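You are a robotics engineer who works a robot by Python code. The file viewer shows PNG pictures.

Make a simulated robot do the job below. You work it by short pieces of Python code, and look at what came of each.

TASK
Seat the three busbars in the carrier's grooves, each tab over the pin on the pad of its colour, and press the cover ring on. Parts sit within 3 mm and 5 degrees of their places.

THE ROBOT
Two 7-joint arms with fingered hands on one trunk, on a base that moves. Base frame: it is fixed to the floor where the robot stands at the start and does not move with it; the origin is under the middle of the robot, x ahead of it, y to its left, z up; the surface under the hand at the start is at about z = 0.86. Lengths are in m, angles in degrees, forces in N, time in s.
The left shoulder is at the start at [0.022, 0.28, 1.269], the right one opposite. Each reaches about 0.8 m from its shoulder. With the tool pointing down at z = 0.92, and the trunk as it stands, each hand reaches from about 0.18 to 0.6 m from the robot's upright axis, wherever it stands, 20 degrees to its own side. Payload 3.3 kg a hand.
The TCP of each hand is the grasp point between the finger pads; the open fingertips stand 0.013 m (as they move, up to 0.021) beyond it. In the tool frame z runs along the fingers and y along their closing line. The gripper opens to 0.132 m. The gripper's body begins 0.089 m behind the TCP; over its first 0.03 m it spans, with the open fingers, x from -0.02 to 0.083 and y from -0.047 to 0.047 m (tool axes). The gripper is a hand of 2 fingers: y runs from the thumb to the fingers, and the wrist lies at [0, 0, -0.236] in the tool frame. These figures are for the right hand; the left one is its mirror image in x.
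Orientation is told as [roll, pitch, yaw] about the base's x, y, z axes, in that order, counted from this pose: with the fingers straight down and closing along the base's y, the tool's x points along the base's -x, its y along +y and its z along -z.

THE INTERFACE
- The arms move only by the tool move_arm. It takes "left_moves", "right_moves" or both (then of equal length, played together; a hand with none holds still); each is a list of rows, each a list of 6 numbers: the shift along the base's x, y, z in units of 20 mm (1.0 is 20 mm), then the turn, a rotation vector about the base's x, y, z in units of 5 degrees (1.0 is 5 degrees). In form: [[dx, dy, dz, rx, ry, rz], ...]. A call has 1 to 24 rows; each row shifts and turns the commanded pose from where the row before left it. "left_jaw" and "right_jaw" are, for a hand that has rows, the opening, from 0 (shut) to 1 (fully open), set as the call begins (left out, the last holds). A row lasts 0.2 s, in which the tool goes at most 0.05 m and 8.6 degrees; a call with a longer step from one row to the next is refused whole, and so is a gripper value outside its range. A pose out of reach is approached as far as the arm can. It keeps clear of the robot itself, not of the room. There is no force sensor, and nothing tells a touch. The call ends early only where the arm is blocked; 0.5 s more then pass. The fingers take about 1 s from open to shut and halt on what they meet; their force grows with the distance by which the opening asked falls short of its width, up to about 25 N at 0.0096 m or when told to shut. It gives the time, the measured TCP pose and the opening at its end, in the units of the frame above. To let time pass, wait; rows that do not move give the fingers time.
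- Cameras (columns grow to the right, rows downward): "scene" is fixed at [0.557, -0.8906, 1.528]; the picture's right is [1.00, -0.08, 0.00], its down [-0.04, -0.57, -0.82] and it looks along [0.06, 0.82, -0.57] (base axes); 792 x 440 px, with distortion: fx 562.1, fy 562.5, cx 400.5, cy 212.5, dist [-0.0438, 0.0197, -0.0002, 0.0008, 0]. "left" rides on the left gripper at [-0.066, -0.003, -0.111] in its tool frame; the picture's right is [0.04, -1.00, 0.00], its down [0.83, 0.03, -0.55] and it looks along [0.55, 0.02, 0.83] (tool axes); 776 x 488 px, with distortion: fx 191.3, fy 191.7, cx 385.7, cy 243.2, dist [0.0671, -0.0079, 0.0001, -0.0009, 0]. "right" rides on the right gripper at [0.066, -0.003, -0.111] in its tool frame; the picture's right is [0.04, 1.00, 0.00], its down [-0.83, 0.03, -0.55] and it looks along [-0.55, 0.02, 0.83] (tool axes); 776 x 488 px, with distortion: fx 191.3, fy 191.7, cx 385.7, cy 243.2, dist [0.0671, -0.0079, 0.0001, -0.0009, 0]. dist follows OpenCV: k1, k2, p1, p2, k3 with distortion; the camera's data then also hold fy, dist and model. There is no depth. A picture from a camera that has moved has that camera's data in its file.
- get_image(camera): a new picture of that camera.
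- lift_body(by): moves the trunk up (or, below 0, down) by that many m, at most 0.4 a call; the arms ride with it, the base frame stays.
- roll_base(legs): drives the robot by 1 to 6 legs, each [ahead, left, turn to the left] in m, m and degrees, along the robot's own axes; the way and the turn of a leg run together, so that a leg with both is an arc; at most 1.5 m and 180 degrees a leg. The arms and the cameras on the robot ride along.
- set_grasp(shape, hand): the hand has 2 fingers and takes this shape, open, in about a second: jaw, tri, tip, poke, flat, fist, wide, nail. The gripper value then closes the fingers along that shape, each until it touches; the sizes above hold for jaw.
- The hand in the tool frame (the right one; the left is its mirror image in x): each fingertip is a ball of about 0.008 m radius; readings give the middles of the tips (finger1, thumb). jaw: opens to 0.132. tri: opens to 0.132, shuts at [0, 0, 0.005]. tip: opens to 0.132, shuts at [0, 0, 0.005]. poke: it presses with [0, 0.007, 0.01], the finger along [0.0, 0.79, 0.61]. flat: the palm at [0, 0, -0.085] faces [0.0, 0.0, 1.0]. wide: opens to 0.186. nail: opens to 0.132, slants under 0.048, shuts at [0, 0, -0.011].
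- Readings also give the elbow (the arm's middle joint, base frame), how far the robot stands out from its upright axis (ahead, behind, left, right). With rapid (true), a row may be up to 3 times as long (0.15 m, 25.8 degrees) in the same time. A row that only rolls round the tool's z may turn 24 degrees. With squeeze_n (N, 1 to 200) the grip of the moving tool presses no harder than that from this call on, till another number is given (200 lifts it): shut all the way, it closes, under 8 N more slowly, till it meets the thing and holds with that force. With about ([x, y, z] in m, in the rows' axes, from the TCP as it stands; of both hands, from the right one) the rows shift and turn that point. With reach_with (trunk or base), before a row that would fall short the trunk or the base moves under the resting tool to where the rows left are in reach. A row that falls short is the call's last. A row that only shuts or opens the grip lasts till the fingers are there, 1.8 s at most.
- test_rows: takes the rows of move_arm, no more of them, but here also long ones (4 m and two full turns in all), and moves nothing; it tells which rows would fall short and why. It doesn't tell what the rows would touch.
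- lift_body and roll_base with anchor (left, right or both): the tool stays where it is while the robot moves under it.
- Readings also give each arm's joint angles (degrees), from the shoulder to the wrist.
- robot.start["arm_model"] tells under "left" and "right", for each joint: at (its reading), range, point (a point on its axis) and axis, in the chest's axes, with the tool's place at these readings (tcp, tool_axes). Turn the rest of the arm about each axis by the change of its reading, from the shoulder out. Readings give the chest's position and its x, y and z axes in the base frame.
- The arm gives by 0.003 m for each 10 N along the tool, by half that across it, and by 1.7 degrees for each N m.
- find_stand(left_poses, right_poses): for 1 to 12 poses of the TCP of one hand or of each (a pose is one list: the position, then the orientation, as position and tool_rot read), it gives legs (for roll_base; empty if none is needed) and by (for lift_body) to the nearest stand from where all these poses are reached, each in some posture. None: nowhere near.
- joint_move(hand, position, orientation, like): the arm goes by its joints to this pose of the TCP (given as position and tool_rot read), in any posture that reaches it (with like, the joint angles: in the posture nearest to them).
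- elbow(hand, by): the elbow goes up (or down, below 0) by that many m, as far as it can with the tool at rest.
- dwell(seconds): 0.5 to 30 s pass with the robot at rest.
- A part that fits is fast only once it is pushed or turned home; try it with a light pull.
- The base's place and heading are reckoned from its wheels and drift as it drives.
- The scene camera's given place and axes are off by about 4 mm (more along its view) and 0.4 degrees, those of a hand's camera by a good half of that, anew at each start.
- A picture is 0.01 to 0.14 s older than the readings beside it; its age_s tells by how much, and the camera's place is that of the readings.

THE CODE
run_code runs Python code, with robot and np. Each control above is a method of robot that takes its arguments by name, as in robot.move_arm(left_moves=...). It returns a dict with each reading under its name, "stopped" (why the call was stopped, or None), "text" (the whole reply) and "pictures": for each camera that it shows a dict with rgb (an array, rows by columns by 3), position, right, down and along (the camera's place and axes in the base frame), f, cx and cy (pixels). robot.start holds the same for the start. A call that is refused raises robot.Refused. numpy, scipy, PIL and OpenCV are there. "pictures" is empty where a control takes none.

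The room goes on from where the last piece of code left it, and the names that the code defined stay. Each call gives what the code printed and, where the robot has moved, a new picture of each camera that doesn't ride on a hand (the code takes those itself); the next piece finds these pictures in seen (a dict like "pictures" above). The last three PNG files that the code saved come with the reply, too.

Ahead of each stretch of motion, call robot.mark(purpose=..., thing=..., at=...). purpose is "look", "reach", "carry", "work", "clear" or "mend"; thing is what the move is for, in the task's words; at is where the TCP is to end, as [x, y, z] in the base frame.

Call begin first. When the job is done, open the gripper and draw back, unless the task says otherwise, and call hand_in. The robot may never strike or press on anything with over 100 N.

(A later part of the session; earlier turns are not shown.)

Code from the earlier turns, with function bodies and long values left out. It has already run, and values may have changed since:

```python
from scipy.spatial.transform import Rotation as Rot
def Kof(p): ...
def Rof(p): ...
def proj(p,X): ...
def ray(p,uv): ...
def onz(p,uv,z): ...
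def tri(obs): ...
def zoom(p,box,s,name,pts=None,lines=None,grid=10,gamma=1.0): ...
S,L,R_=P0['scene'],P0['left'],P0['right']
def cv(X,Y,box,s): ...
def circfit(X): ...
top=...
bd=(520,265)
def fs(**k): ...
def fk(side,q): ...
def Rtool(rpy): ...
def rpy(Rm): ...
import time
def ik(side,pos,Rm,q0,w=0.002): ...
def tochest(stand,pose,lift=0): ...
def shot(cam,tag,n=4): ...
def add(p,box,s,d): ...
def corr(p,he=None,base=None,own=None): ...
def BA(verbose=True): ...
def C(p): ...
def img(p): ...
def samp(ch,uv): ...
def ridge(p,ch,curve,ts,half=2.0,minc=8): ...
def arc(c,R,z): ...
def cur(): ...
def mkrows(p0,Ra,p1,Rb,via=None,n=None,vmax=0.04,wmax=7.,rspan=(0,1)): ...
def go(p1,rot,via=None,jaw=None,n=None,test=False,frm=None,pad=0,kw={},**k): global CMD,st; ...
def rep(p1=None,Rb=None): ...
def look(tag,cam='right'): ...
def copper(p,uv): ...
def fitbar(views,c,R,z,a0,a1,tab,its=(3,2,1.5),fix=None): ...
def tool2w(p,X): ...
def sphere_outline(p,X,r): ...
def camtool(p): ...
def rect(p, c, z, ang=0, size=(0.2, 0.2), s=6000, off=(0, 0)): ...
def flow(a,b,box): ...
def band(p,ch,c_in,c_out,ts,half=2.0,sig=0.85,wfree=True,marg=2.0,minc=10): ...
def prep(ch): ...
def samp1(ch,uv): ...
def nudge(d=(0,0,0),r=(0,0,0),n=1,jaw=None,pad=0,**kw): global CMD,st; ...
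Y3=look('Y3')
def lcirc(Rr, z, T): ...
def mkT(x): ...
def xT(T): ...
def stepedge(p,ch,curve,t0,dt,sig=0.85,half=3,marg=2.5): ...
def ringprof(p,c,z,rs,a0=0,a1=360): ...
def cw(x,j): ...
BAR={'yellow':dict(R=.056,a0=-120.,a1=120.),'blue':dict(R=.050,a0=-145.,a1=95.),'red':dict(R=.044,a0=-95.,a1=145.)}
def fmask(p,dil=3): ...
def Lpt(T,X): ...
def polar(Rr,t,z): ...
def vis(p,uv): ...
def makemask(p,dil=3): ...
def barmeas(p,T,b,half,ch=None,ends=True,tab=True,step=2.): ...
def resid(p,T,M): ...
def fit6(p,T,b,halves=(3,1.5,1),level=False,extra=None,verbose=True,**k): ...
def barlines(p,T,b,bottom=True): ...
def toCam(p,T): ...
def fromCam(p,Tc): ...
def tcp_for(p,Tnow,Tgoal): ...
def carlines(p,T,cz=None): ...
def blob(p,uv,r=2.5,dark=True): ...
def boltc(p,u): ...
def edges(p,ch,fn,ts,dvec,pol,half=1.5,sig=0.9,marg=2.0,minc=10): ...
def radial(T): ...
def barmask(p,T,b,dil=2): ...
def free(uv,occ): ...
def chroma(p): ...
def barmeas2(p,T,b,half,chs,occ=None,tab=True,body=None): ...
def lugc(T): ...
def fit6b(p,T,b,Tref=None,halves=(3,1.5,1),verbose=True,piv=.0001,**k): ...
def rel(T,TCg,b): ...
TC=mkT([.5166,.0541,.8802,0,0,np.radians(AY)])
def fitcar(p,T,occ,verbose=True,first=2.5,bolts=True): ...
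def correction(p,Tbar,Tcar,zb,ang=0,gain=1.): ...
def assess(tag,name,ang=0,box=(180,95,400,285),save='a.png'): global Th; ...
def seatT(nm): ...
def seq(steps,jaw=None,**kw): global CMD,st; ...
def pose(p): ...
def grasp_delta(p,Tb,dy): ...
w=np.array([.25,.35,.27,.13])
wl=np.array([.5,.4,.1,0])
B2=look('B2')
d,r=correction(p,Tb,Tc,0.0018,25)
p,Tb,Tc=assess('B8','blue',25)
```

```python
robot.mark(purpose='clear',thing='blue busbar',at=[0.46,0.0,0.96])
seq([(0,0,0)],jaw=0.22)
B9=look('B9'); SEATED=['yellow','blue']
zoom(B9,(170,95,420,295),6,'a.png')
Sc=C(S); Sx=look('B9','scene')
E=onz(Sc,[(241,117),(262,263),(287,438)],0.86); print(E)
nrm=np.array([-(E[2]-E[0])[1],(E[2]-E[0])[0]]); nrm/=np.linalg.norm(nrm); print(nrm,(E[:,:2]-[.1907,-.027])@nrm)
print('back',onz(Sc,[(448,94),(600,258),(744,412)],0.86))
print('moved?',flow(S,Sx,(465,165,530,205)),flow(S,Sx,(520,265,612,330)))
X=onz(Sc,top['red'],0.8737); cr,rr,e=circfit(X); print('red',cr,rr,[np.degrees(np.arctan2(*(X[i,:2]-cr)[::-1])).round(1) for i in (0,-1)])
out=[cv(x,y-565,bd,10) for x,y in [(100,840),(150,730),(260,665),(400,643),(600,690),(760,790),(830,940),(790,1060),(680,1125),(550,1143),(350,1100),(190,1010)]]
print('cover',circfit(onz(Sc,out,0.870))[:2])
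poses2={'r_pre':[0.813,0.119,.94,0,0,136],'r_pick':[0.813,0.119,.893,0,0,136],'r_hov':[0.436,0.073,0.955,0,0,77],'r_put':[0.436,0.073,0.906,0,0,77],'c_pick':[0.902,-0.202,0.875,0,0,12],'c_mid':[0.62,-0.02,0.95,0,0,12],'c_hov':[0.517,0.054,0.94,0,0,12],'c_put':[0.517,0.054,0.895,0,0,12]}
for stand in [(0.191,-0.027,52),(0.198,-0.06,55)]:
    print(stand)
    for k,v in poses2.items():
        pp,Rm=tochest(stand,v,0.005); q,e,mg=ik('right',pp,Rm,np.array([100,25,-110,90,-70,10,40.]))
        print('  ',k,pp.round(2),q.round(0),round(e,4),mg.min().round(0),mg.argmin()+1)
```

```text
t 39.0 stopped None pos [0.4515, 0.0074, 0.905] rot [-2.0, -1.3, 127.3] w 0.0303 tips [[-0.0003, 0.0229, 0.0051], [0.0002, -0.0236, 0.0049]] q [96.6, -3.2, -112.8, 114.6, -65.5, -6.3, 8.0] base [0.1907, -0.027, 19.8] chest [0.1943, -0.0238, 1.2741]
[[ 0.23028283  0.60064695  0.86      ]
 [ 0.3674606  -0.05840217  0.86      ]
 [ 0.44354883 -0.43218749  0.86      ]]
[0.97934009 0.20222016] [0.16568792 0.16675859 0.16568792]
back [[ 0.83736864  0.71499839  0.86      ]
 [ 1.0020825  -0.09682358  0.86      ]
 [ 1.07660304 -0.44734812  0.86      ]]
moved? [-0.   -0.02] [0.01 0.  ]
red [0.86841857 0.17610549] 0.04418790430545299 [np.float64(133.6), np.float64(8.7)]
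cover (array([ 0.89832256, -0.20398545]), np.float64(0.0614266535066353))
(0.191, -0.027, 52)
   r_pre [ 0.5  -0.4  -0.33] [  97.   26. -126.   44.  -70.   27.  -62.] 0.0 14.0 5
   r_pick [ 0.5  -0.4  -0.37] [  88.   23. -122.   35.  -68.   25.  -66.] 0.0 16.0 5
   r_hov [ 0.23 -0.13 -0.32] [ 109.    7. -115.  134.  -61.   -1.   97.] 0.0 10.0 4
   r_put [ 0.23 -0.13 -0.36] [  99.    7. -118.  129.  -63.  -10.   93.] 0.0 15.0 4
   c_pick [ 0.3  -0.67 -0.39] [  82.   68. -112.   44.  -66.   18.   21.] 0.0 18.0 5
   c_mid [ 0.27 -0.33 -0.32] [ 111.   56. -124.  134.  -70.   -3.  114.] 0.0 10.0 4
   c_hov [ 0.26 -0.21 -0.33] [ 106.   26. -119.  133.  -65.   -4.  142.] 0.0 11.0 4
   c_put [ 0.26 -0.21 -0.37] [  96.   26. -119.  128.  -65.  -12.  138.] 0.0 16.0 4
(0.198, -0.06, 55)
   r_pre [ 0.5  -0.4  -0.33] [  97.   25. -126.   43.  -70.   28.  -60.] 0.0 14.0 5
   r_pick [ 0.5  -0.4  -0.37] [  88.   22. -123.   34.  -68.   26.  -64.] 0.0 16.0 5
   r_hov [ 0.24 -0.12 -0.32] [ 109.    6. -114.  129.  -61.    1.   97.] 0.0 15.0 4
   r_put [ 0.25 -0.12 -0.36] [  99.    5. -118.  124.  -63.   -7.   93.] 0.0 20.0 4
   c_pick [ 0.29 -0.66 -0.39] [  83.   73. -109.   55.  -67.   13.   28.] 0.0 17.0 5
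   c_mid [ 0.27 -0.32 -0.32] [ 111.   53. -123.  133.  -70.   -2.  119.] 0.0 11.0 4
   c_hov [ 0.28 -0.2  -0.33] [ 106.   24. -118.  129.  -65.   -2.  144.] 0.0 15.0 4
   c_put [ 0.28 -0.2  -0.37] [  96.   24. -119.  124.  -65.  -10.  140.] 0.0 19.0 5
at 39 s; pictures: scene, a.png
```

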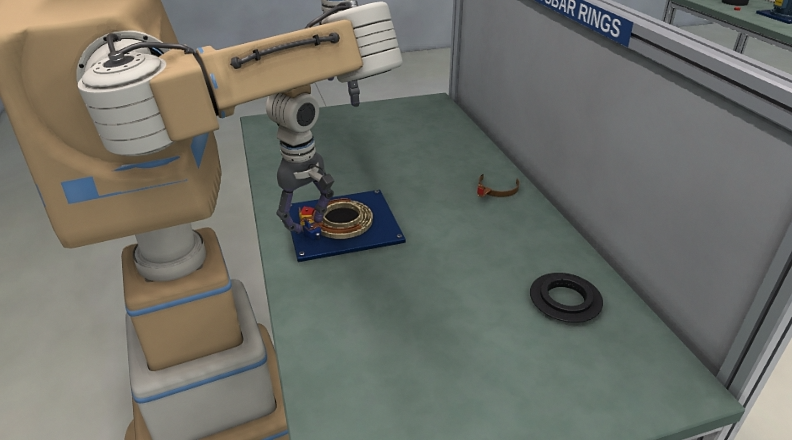

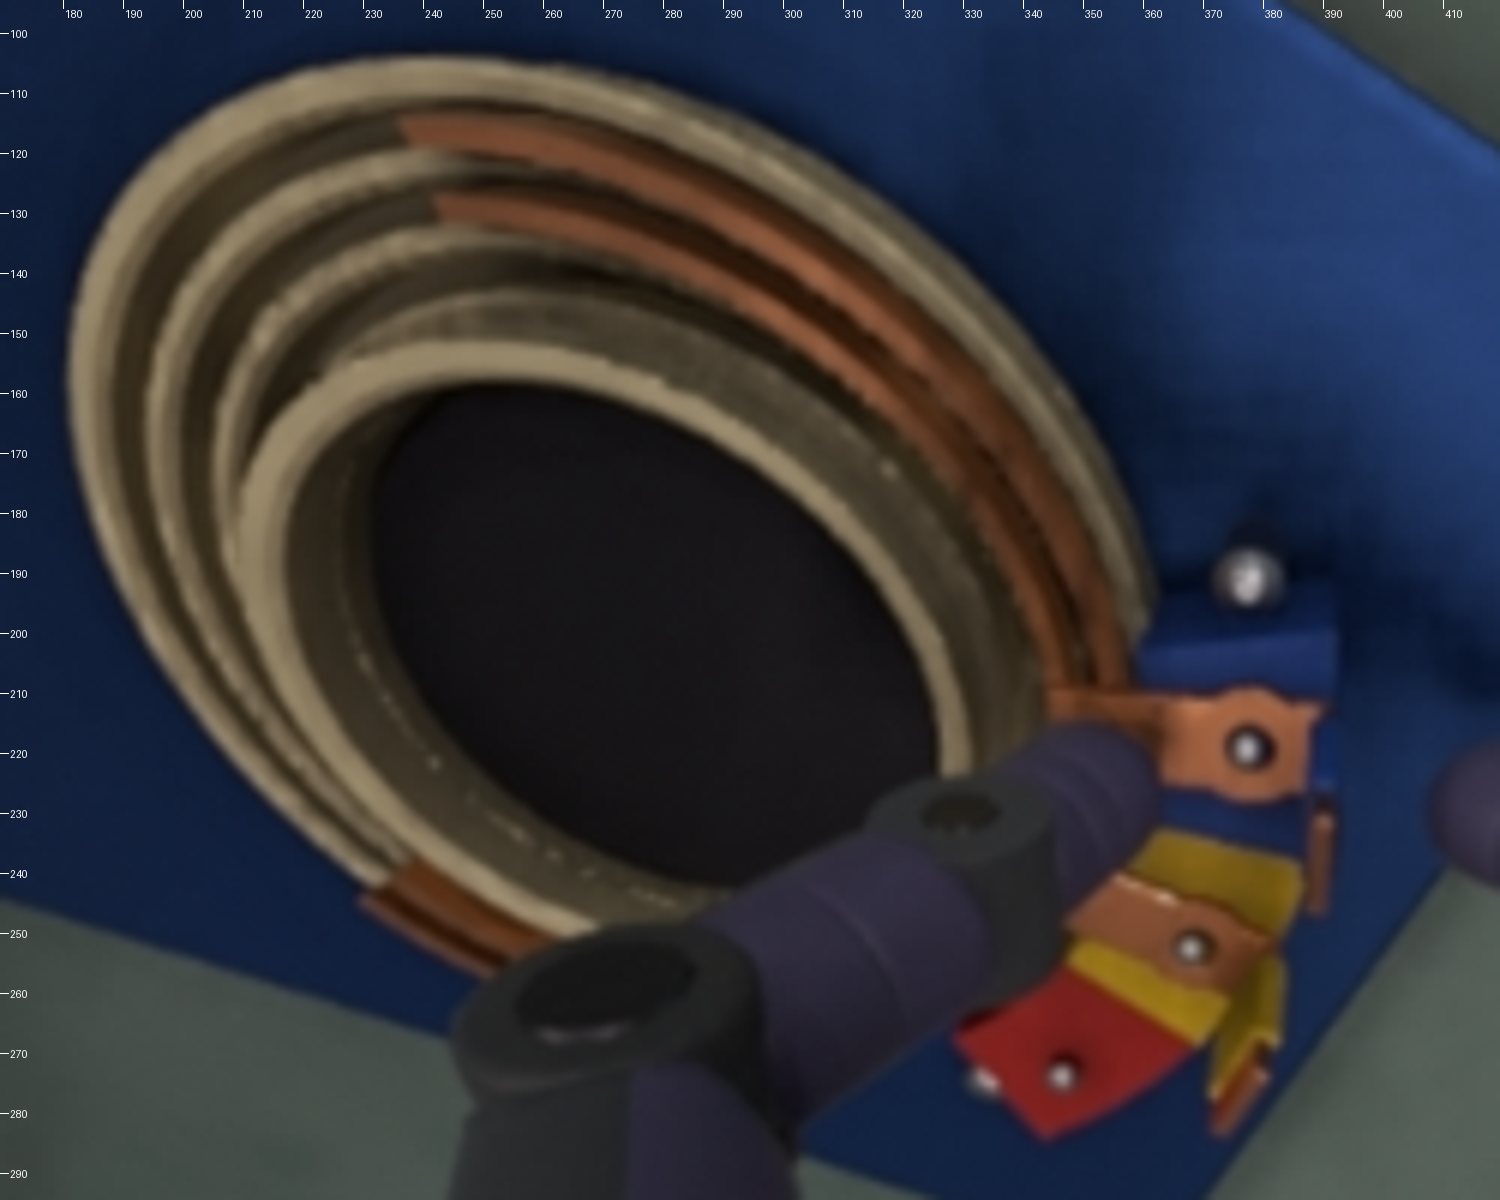

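```python
p0,Ra=cur()
go([0.58,0.045,0.958],[0,0,131],via=[p0+[0,0,0.02],p0+[0.02,0.006,0.046]],frm=(p0,Ra),vmax=0.035,rspan=(0.2,1))
B10=look('B10')
robot.mark(purpose='reach',thing='red busbar',at=[0.811,0.117,0.893])
dw=np.array([0.203-0.1907,-0.060+0.027]); hm=np.radians(37.4); k=1/np.sinc(35.2/360)
leg=[float(k*(dw[0]*np.cos(hm)+dw[1]*np.sin(hm))),float(k*(-dw[0]*np.sin(hm)+dw[1]*np.cos(hm))),35.2]; print(leg)
st=robot.roll_base(legs=[leg],anchor='right'); CMD=None; rep(); print(st['left_position'])
STAND='B'
time.sleep(0.5)
B11=look('B11'); zoom(B10,(0,0,776,488),2,'a.png',grid=50); zoom(B11,(0,0,776,488),2,'b.png',grid=50)
```

```text
t 40.7 stopped None pos [0.5778, 0.042, 0.9571] rot [-0.1, -0.2, 130.9] w 0.03 tips [[-0.0003, 0.0229, 0.0051], [0.0002, -0.0236, 0.0049]] q [105.3, -1.8, -114.7, 85.2, -65.9, 16.6, -23.8] base [0.1907, -0.027, 19.8] chest [0.1959, -0.0238, 1.2694]
   err mm [-2.2 -3.  -0.9] deg [ 0.22  0.06 -0.1 ]
[-0.01043544209898055, -0.03422206107763277, 35.2]
t 46.3 stopped None pos [0.5806, 0.0388, 0.9571] rot [0.0, -0.1, 130.5] w 0.03 tips [[-0.0003, 0.0229, 0.0051], [0.0002, -0.0236, 0.0049]] q [108.5, 37.3, -115.3, 129.6, -70.1, 1.8, 13.3] base [0.2009, -0.0605, 54.4] chest [0.207, -0.0538, 1.2668]
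[0.3503, 0.3229, 1.0954]
at 46 s; pictures: scene, a.png, b.png
```

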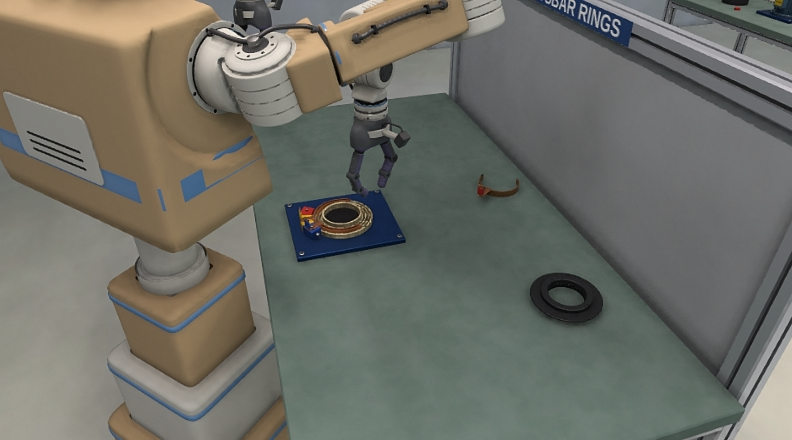

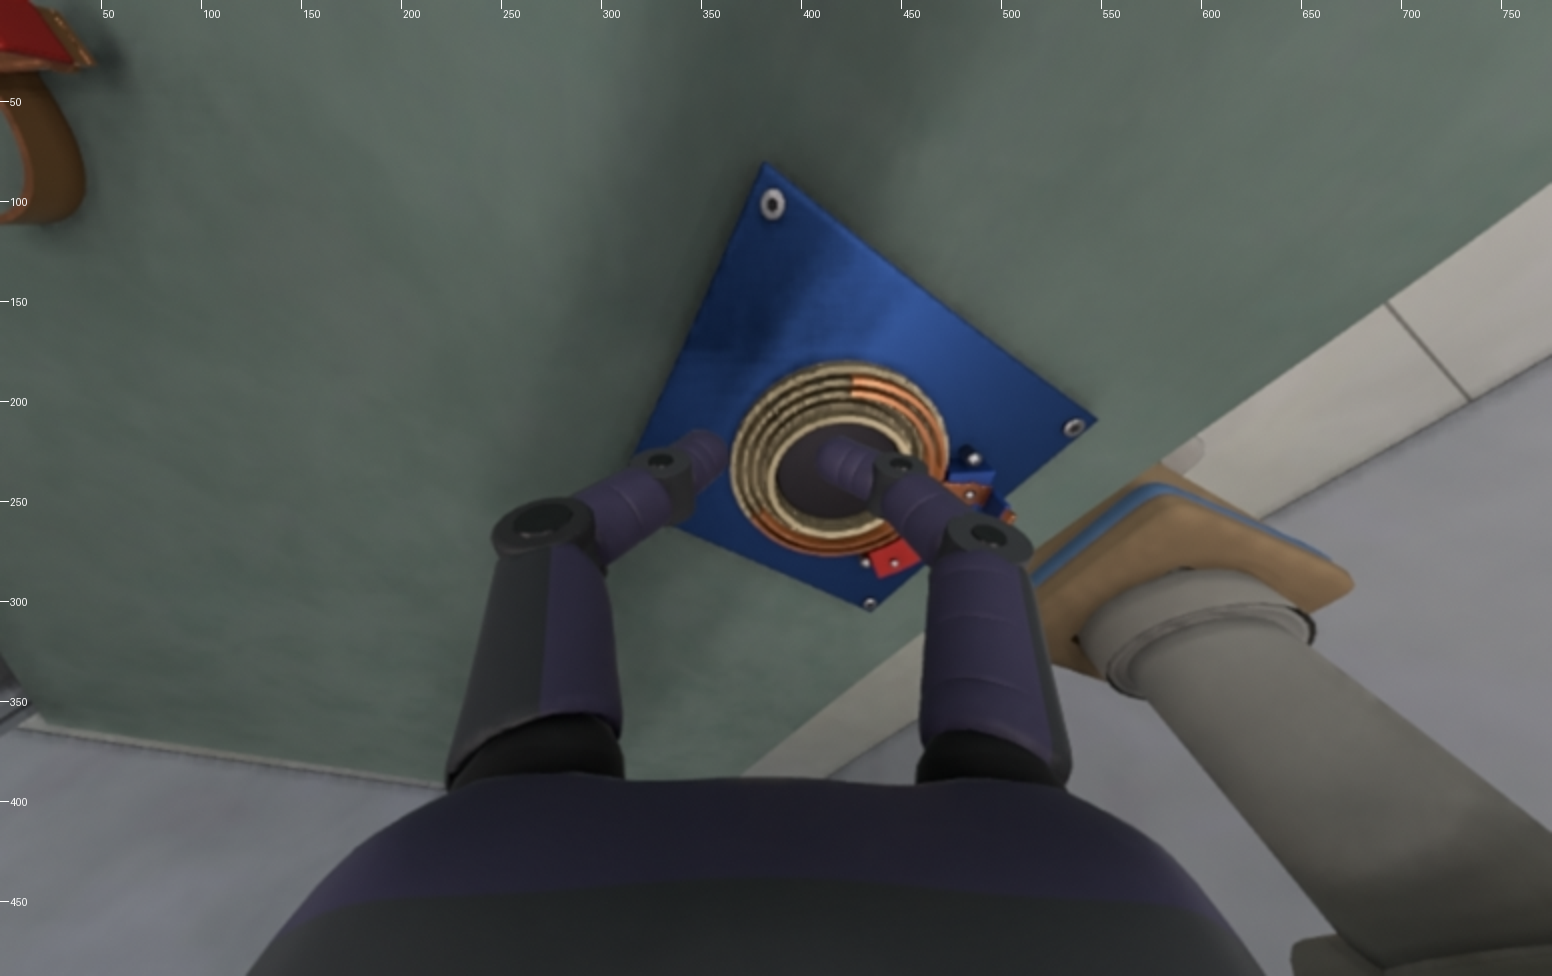

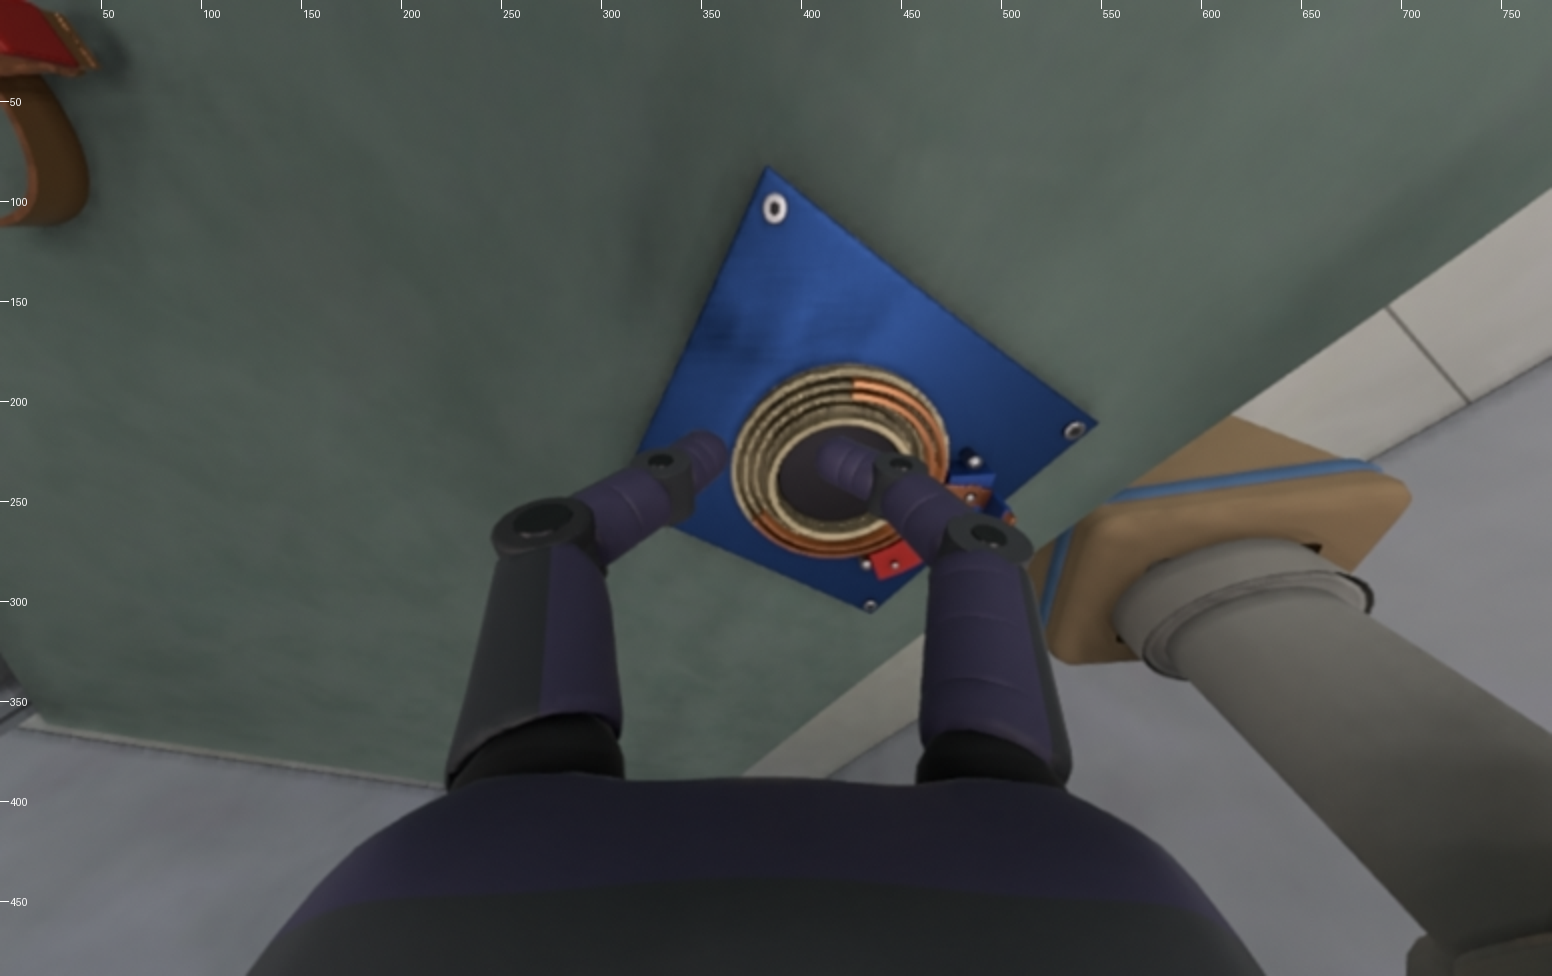

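```python
MO=makemask(B11); occ=MO.copy()
for nm in SEATED: occ|=barmask(C(B10),seatT(nm),BAR[nm],2)
TA=fitcar(C(B10),TC,occ); TB_=fitcar(C(B11),TA,occ,first=3); TB_=fitcar(C(B11),TB_,occ)
TC_A=TC
dyaw=np.degrees(xT(TB_)[5]-xT(TA)[5]); dpos=TB_[0]-TA[0]; print('drift',dpos*1000,dyaw)
AY=192.0+dyaw; TC=mkT([*(TC_A[0][:2]+dpos[:2]),.8802,0,0,np.radians(AY)])
def AtoB(xy): return TC[0][:2]+Rot.from_euler('z',dyaw,degrees=True).as_matrix()[:2,:2]@(np.array(xy)-TC_A[0][:2])
crB=AtoB(cr); ar=np.radians(226.15+dyaw)
gr=np.r_[crB+.0823*np.array([np.cos(ar),np.sin(ar)]),0.893]; print(gr)
p0,Ra=cur(); p1=gr+[0,0,0.029]
go(p1,[0,0,np.degrees(ar)-90],via=[p1+[-0.05,-0.017,0.024]],frm=(p0,Ra),vmax=0.035)
time.sleep(0.6)
R1=look('R1'); zoom(R1,(150,80,500,320),4,'a.png',grid=20)
```

```text
car [0.5164 0.0554 0.8806] [  -0.33   -0.17 -168.31] {'bolt_fr': (2, -0.24, 0.16), 'r36': (41, 0.1, 0.11), 'r39': (52, -0.14, 0.25), 'r54': (7, -0.11, 0.1)}
car [0.5157 0.0538 0.8769] [-3.390e+00  7.000e-02 -1.672e+02] {'bolt_fr': (2, -0.16, 0.09), 'r36': (1, 0.65, 0.0), 'r39': (41, -0.06, 0.19), 'r54': (5, -0.12, 0.03)}
car [0.5183 0.0507 0.883 ] [-7.0000e-02 -3.0000e-02 -1.6798e+02] {'r36': (3, 0.32, 0.26), 'r39': (50, -0.02, 0.11), 'r54': (8, 0.01, 0.12)}
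drift [ 1.95319389 -4.71015867  2.40008955] 0.3255376723029681
[0.81299583 0.11371816 0.893     ]
t 49.5 stopped None pos [0.8106, 0.1131, 0.9231] rot [0.1, 0.0, 136.6] w 0.03 tips [[-0.0003, 0.0229, 0.0051], [0.0002, -0.0236, 0.0049]] q [99.1, 28.0, -129.4, 54.0, -64.3, 26.3, -52.9] base [0.2009, -0.0604, 54.4] chest [0.2076, -0.0546, 1.2673]
   err mm [-2.4 -0.6  1.1] deg [-0.07  0.07  0.12]
at 50 s; pictures: scene, a.png
```

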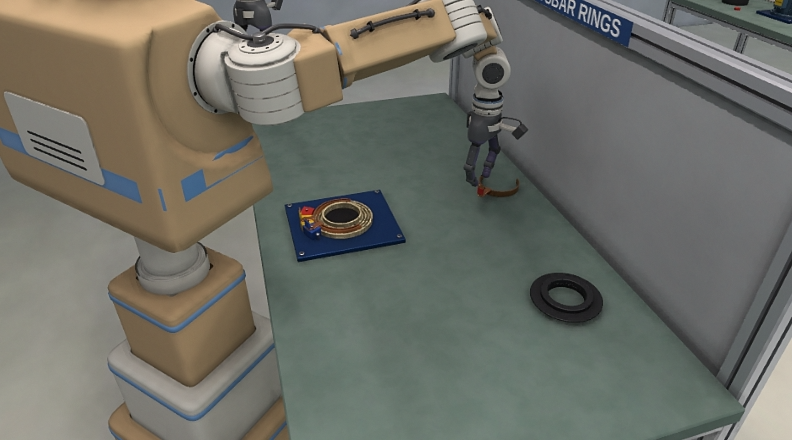

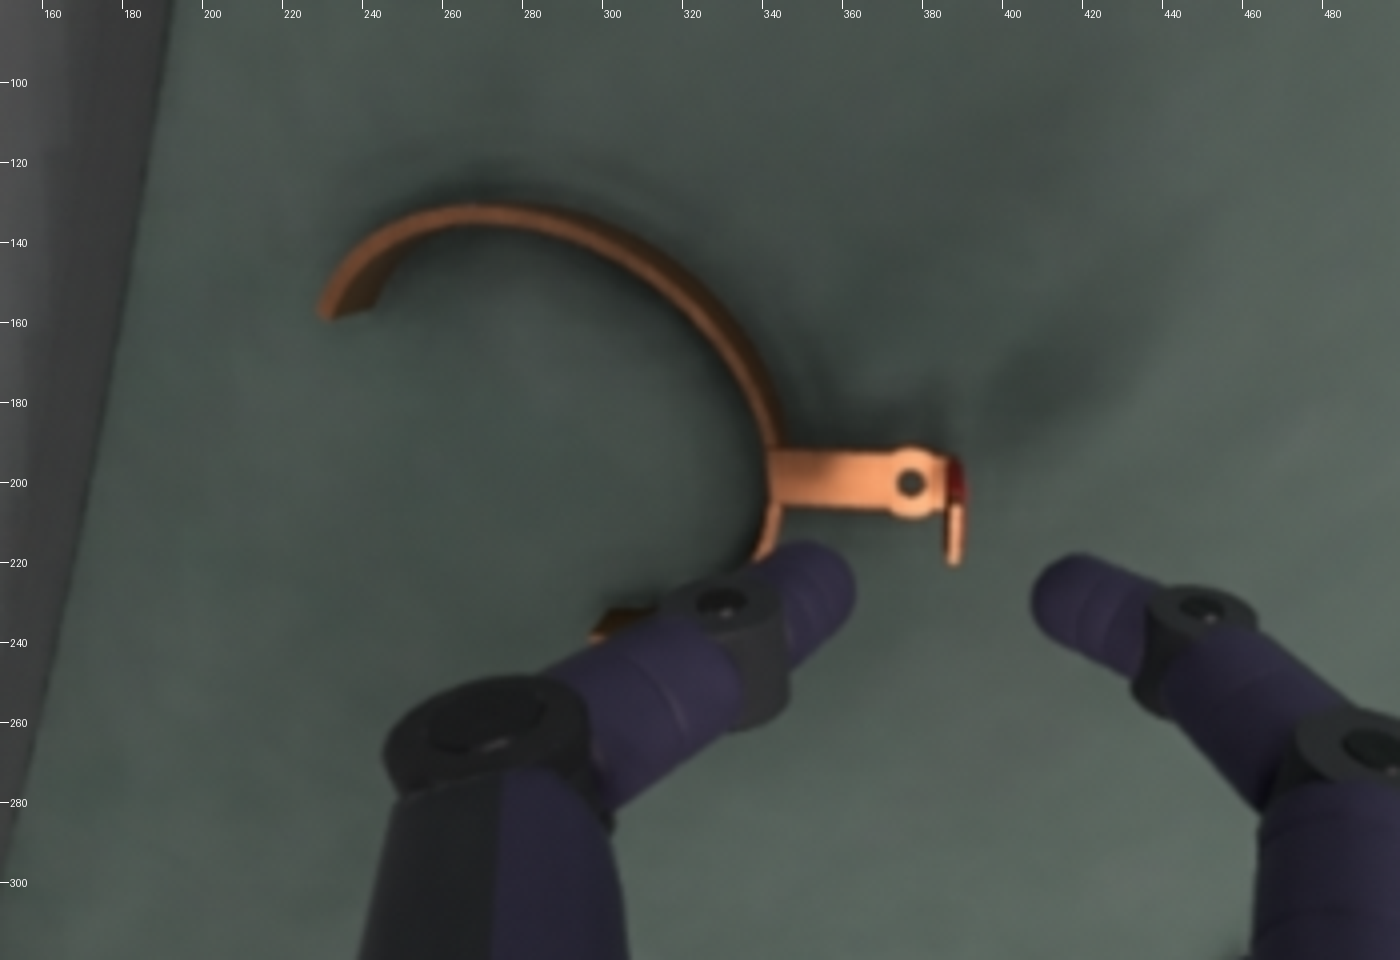

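```python
R1['mask']=Y3['mask']|B2['mask']; R1c=C(R1)
T,M=fit6(R1c,mkT([*crB,.8737,0,0,ar]),BAR['red'],level=True,halves=(6,3,1.5,1)); T6_,M=fit6(R1c,T,BAR['red'])
h=onz(R1c,cv(911,483,(150,80),4),T[0][2]+.002)[0]; print('hole local',((h-T[0])@T[1]*1000).round(2))
zoom(R1,(220,115,410,255),8,'a.png',lines=barlines(R1c,T,BAR['red']),pts=[m[1] for m in M])
TR1=T
occ=Y3['mask'].copy()
for nm in SEATED: occ|=barmask(C(B11),seatT(nm),BAR[nm],2)
TB_=fitcar(C(B11),TC,occ,first=3); TB_=fitcar(C(B11),TB_,occ)
AYk=AY; AY=192.0; TA=fitcar(C(B10),TC_A,occ); AY=AYk
d,r=grasp_delta(R1,TR1,0.0008); t,Rt=pose(R1); print(d*1000,r,((t+d-TR1[0])@TR1[1]*1000).round(2))
```

```text
fit [0.8688 0.1679 0.8722] [  -0.     -0.   -134.08] rms 0.18 n 81 sd [0.04 0.05 0.13 0.   0.   0.06] ends [np.float64(0.76)] tab -0.05
fit [0.8686 0.1674 0.8741] [  -1.55   -0.46 -133.5 ] rms 0.08 n 81 sd [0.04 0.08 0.19 0.24 0.15 0.08] ends [np.float64(0.04)] tab -0.02
hole local [73.09  0.35  2.  ]
car [0.5179 0.0509 0.8832] [  -0.81   -0.79 -168.71] {'bolt_fr': (2, -0.37, 0.24), 'bolt_nl': (2, -0.08, 0.06), 'bolt_nr': (2, 0.16, 0.22), 'r36': (47, 0.1, 0.12), 'r39': (50, -0.09, 0.11), 'r54': (9, -0.07, 0.07), 'r61': (10, 0.02, 0.09)}
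car [0.5179 0.0509 0.8832] [  -0.81   -0.79 -168.71] {'bolt_fr': (2, -0.37, 0.24), 'bolt_nl': (2, -0.08, 0.05), 'bolt_nr': (2, 0.15, 0.21), 'r36': (47, 0.11, 0.13), 'r39': (50, -0.09, 0.11), 'r54': (9, -0.07, 0.07), 'r61': (10, 0.02, 0.08)}
car [0.5166 0.0552 0.8812] [-1.6000e-01 -2.8000e-01 -1.6806e+02] {'bolt_fr': (2, -0.69, 0.04), 'bolt_nl': (2, -0.06, 0.29), 'bolt_nr': (2, -0.07, 0.05), 'r36': (48, 0.09, 0.13), 'r39': (50, -0.08, 0.1), 'r54': (7, -0.06, 0.1), 'r61': (9, -0.16, 0.06)}
[  1.61396942  -4.51931109 -29.61125682] [ 0.21273171 -0.22450954 -0.82944884] [82.25  1.48 19.13]
at 50 s; pictures: a.png
```

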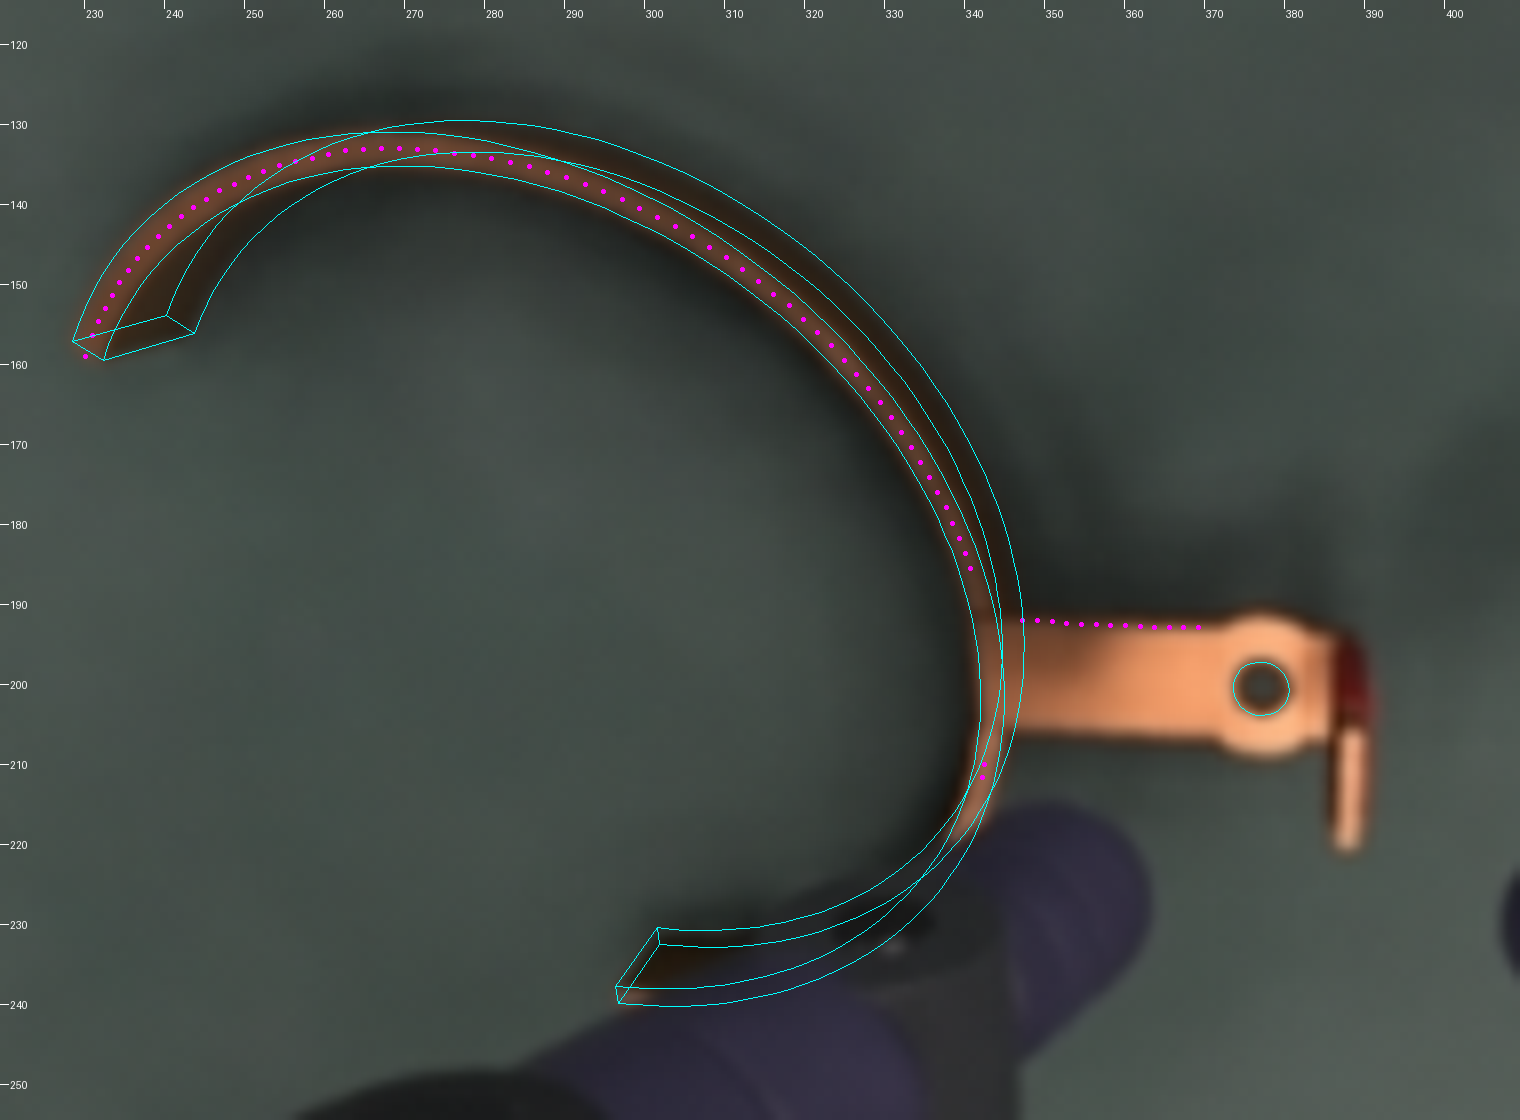

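```python
d=d+[0,0,0.0007]
seq([(d[0]*a,d[1]*a,d[2]*b,*(r*a)) for a,b in zip(wl,w)])
R2=look('R2'); R2['mask']=R1['mask']; R2c=C(R2)
T2,M=fit6(R2c,TR1,BAR['red'],level=True,halves=(5,2,1)); _=fit6(R2c,T2,BAR['red']); t,Rt=pose(R2); off=(t-T2[0])@T2[1]*1000; print('TCP in bar',off.round(2))
if abs(off[0]-82.3)<2 and abs(off[1]-1.2)<2 and abs(off[2]-19.3)<2.2:
    seq([(0,0,0)],jaw=0.0)
    R3=look('R3'); R3['mask']=makemask(R3); R3c=C(R3)
    T3,M=fit6(R3c,T2,BAR['red'],level=True,halves=(4,2,1)); T3f,M=fit6(R3c,T3,BAR['red']); TR3=toCam(R3c,T3)
    zoom(R3,(180,105,420,285),6,'a.png',lines=barlines(R3c,T3,BAR['red'],False))
else: zoom(R2,(180,105,420,285),6,'a.png',lines=barlines(R2c,T2,BAR['red'],False))
```

```text
t 50.6 stopped None pos [0.8149, 0.1092, 0.8932] rot [-0.2, 0.0, 135.7] w 0.03 tips [[-0.0003, 0.0229, 0.0051], [0.0002, -0.0236, 0.0049]] q [94.6, 28.9, -126.1, 51.9, -63.6, 23.0, -54.0] base [0.2009, -0.0604, 54.4] chest [0.207, -0.0542, 1.2635]
fit [0.8679 0.1695 0.874 ] [  -0.     -0.   -133.64] rms 0.13 n 68 sd [0.04 0.06 0.11 0.   0.   0.29] ends [np.float64(0.34)] tab -0.59
fit [0.8676 0.1689 0.8755] [  -0.87   -0.49 -133.4 ] rms 0.05 n 67 sd [0.05 0.1  0.2  0.17 0.11 0.07] ends [np.float64(-0.01)] tab 0.03
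TCP in bar [82.15  2.11 18.95]
t 52.1 stopped None pos [0.815, 0.1094, 0.8933] rot [-0.2, 0.0, 135.7] w 0.0 tips [[-0.0002, 0.008, 0.0048], [0.0, -0.006, 0.0044]] q [94.6, 28.9, -126.1, 51.9, -63.6, 23.0, -54.0] base [0.2009, -0.0604, 54.4] chest [0.2071, -0.054, 1.2634]
fit [0.8673 0.1689 0.8739] [  -0.     -0.   -133.56] rms 0.12 n 79 sd [0.04 0.05 0.11 0.   0.   0.06] ends [np.float64(0.23)] tab -0.13
fit [0.8672 0.1686 0.8746] [  -0.5    -0.36 -133.29] rms 0.09 n 79 sd [0.04 0.08 0.14 0.16 0.11 0.07] ends [np.float64(-0.02)] tab -0.0
at 52 s; pictures: scene, a.png
```

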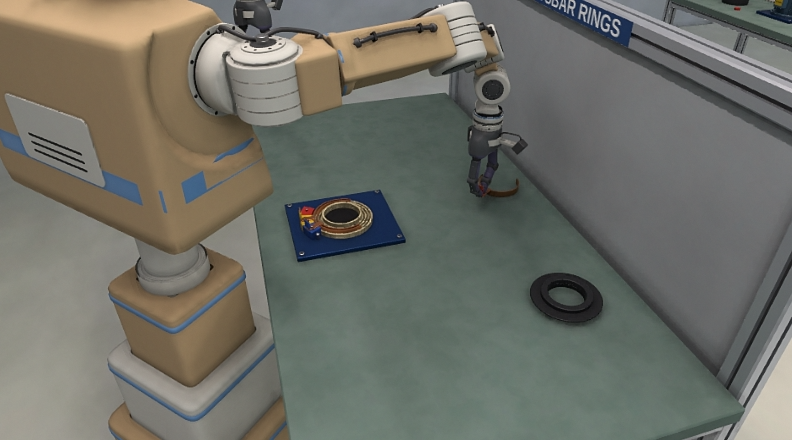

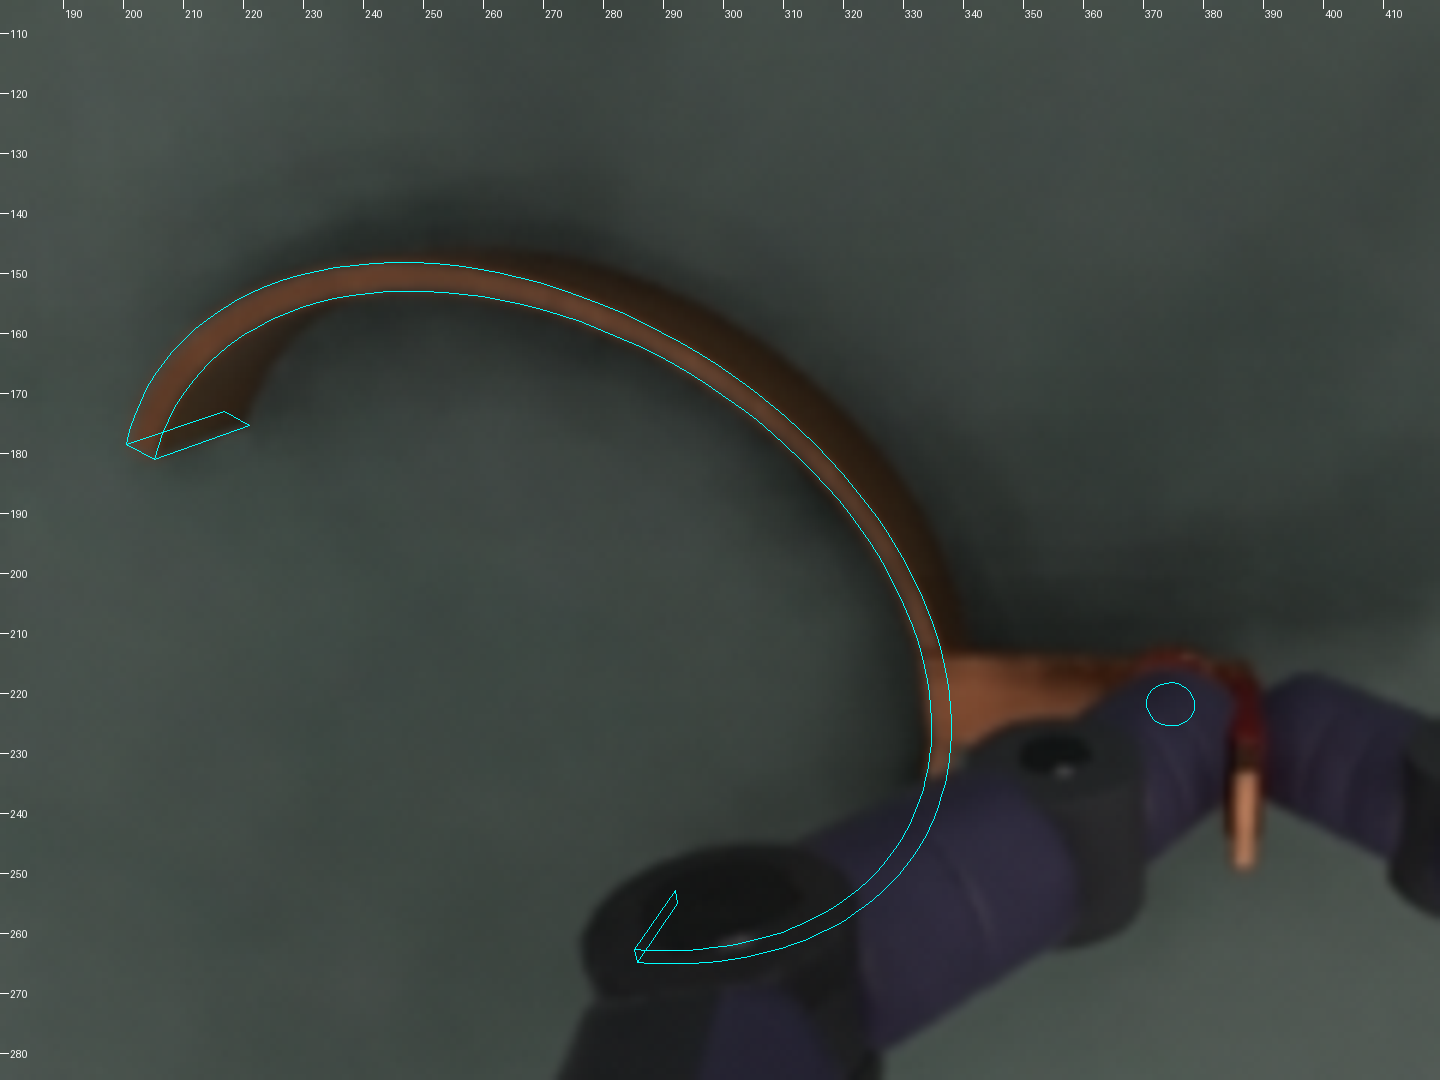

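```python
TR3=toCam(R3c,T3f)
robot.mark(purpose='carry',thing='red busbar',at=[0.438,0.068,0.906])
p0,Ra=cur(); go(p0+[-0.004,0,0.05],Ra,frm=(p0,Ra),vmax=0.015)
R4=look('R4'); R4['mask']=R3['mask']; R4c=C(R4)
T4,M=fit6(R4c,fromCam(R4c,TR3),BAR['red'],halves=(4,2,1)); T4p,M=fit6(R4c,T4,BAR['red'],extra=lambda T:(lugc(T)-lugc(fromCam(R4c,TR3)))/.00015); T4b,M=fit6b(R4c,T4p,BAR['red'],T4p)
for T in(T4,T4p,T4b): print(np.degrees(Rot.from_matrix(TR3[1].T@toCam(R4c,T)[1]).as_rotvec()).round(2),((lugc(toCam(R4c,T))-lugc(TR3))*1000).round(2))
zoom(R4,(180,105,420,285),6,'a.png',lines=barlines(R4c,T4p,BAR['red'],False))
```

```text
t 53.6 stopped None pos [0.8089, 0.1077, 0.9442] rot [-0.2, 0.0, 135.7] w 0.0 tips [[-0.0002, 0.008, 0.0048], [0.0, -0.006, 0.0044]] q [101.7, 30.8, -124.8, 57.3, -69.7, 23.2, -53.5] base [0.2009, -0.0604, 54.4] chest [0.2071, -0.0541, 1.2635]
   err mm [-2.1 -1.7  0.9] deg [0. 0. 0.]
fit [0.8632 0.1662 0.9262] [  -1.58   -1.2  -133.9 ] rms 0.11 n 71 sd [0.05 0.1  0.19 0.18 0.12 0.07] ends [np.float64(0.02)] tab 0.05
fit [0.8634 0.1666 0.9254] [  -1.43   -0.77 -134.02] rms 0.13 n 71 sd [0.05 0.1  0.23 0.2  0.11 0.1 ] ends [np.float64(0.13)] tab -0.35
fit [0.8635 0.1667 0.925 ] [  -1.16   -1.06 -133.68] sd [0.03 0.05 0.15 0.26 0.1  0.16] {'band': (38, -0.04, 0.1), 'endv': (5, -1.1, 0.04), 'sil_i': (44, -0.02, 0.1), 'sil_o': (17, 0.14, 0.06)} [ 0.41 -0.15 -0.01]
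[-1.02 -0.86 -0.68] [ 0.9   2.   -2.66]
[-0.87 -0.43 -0.79] [ 0.57  1.49 -1.28]
[-0.6  -0.73 -0.45] [ 0.4   1.15 -1.5 ]
at 54 s; pictures: scene, a.png
```

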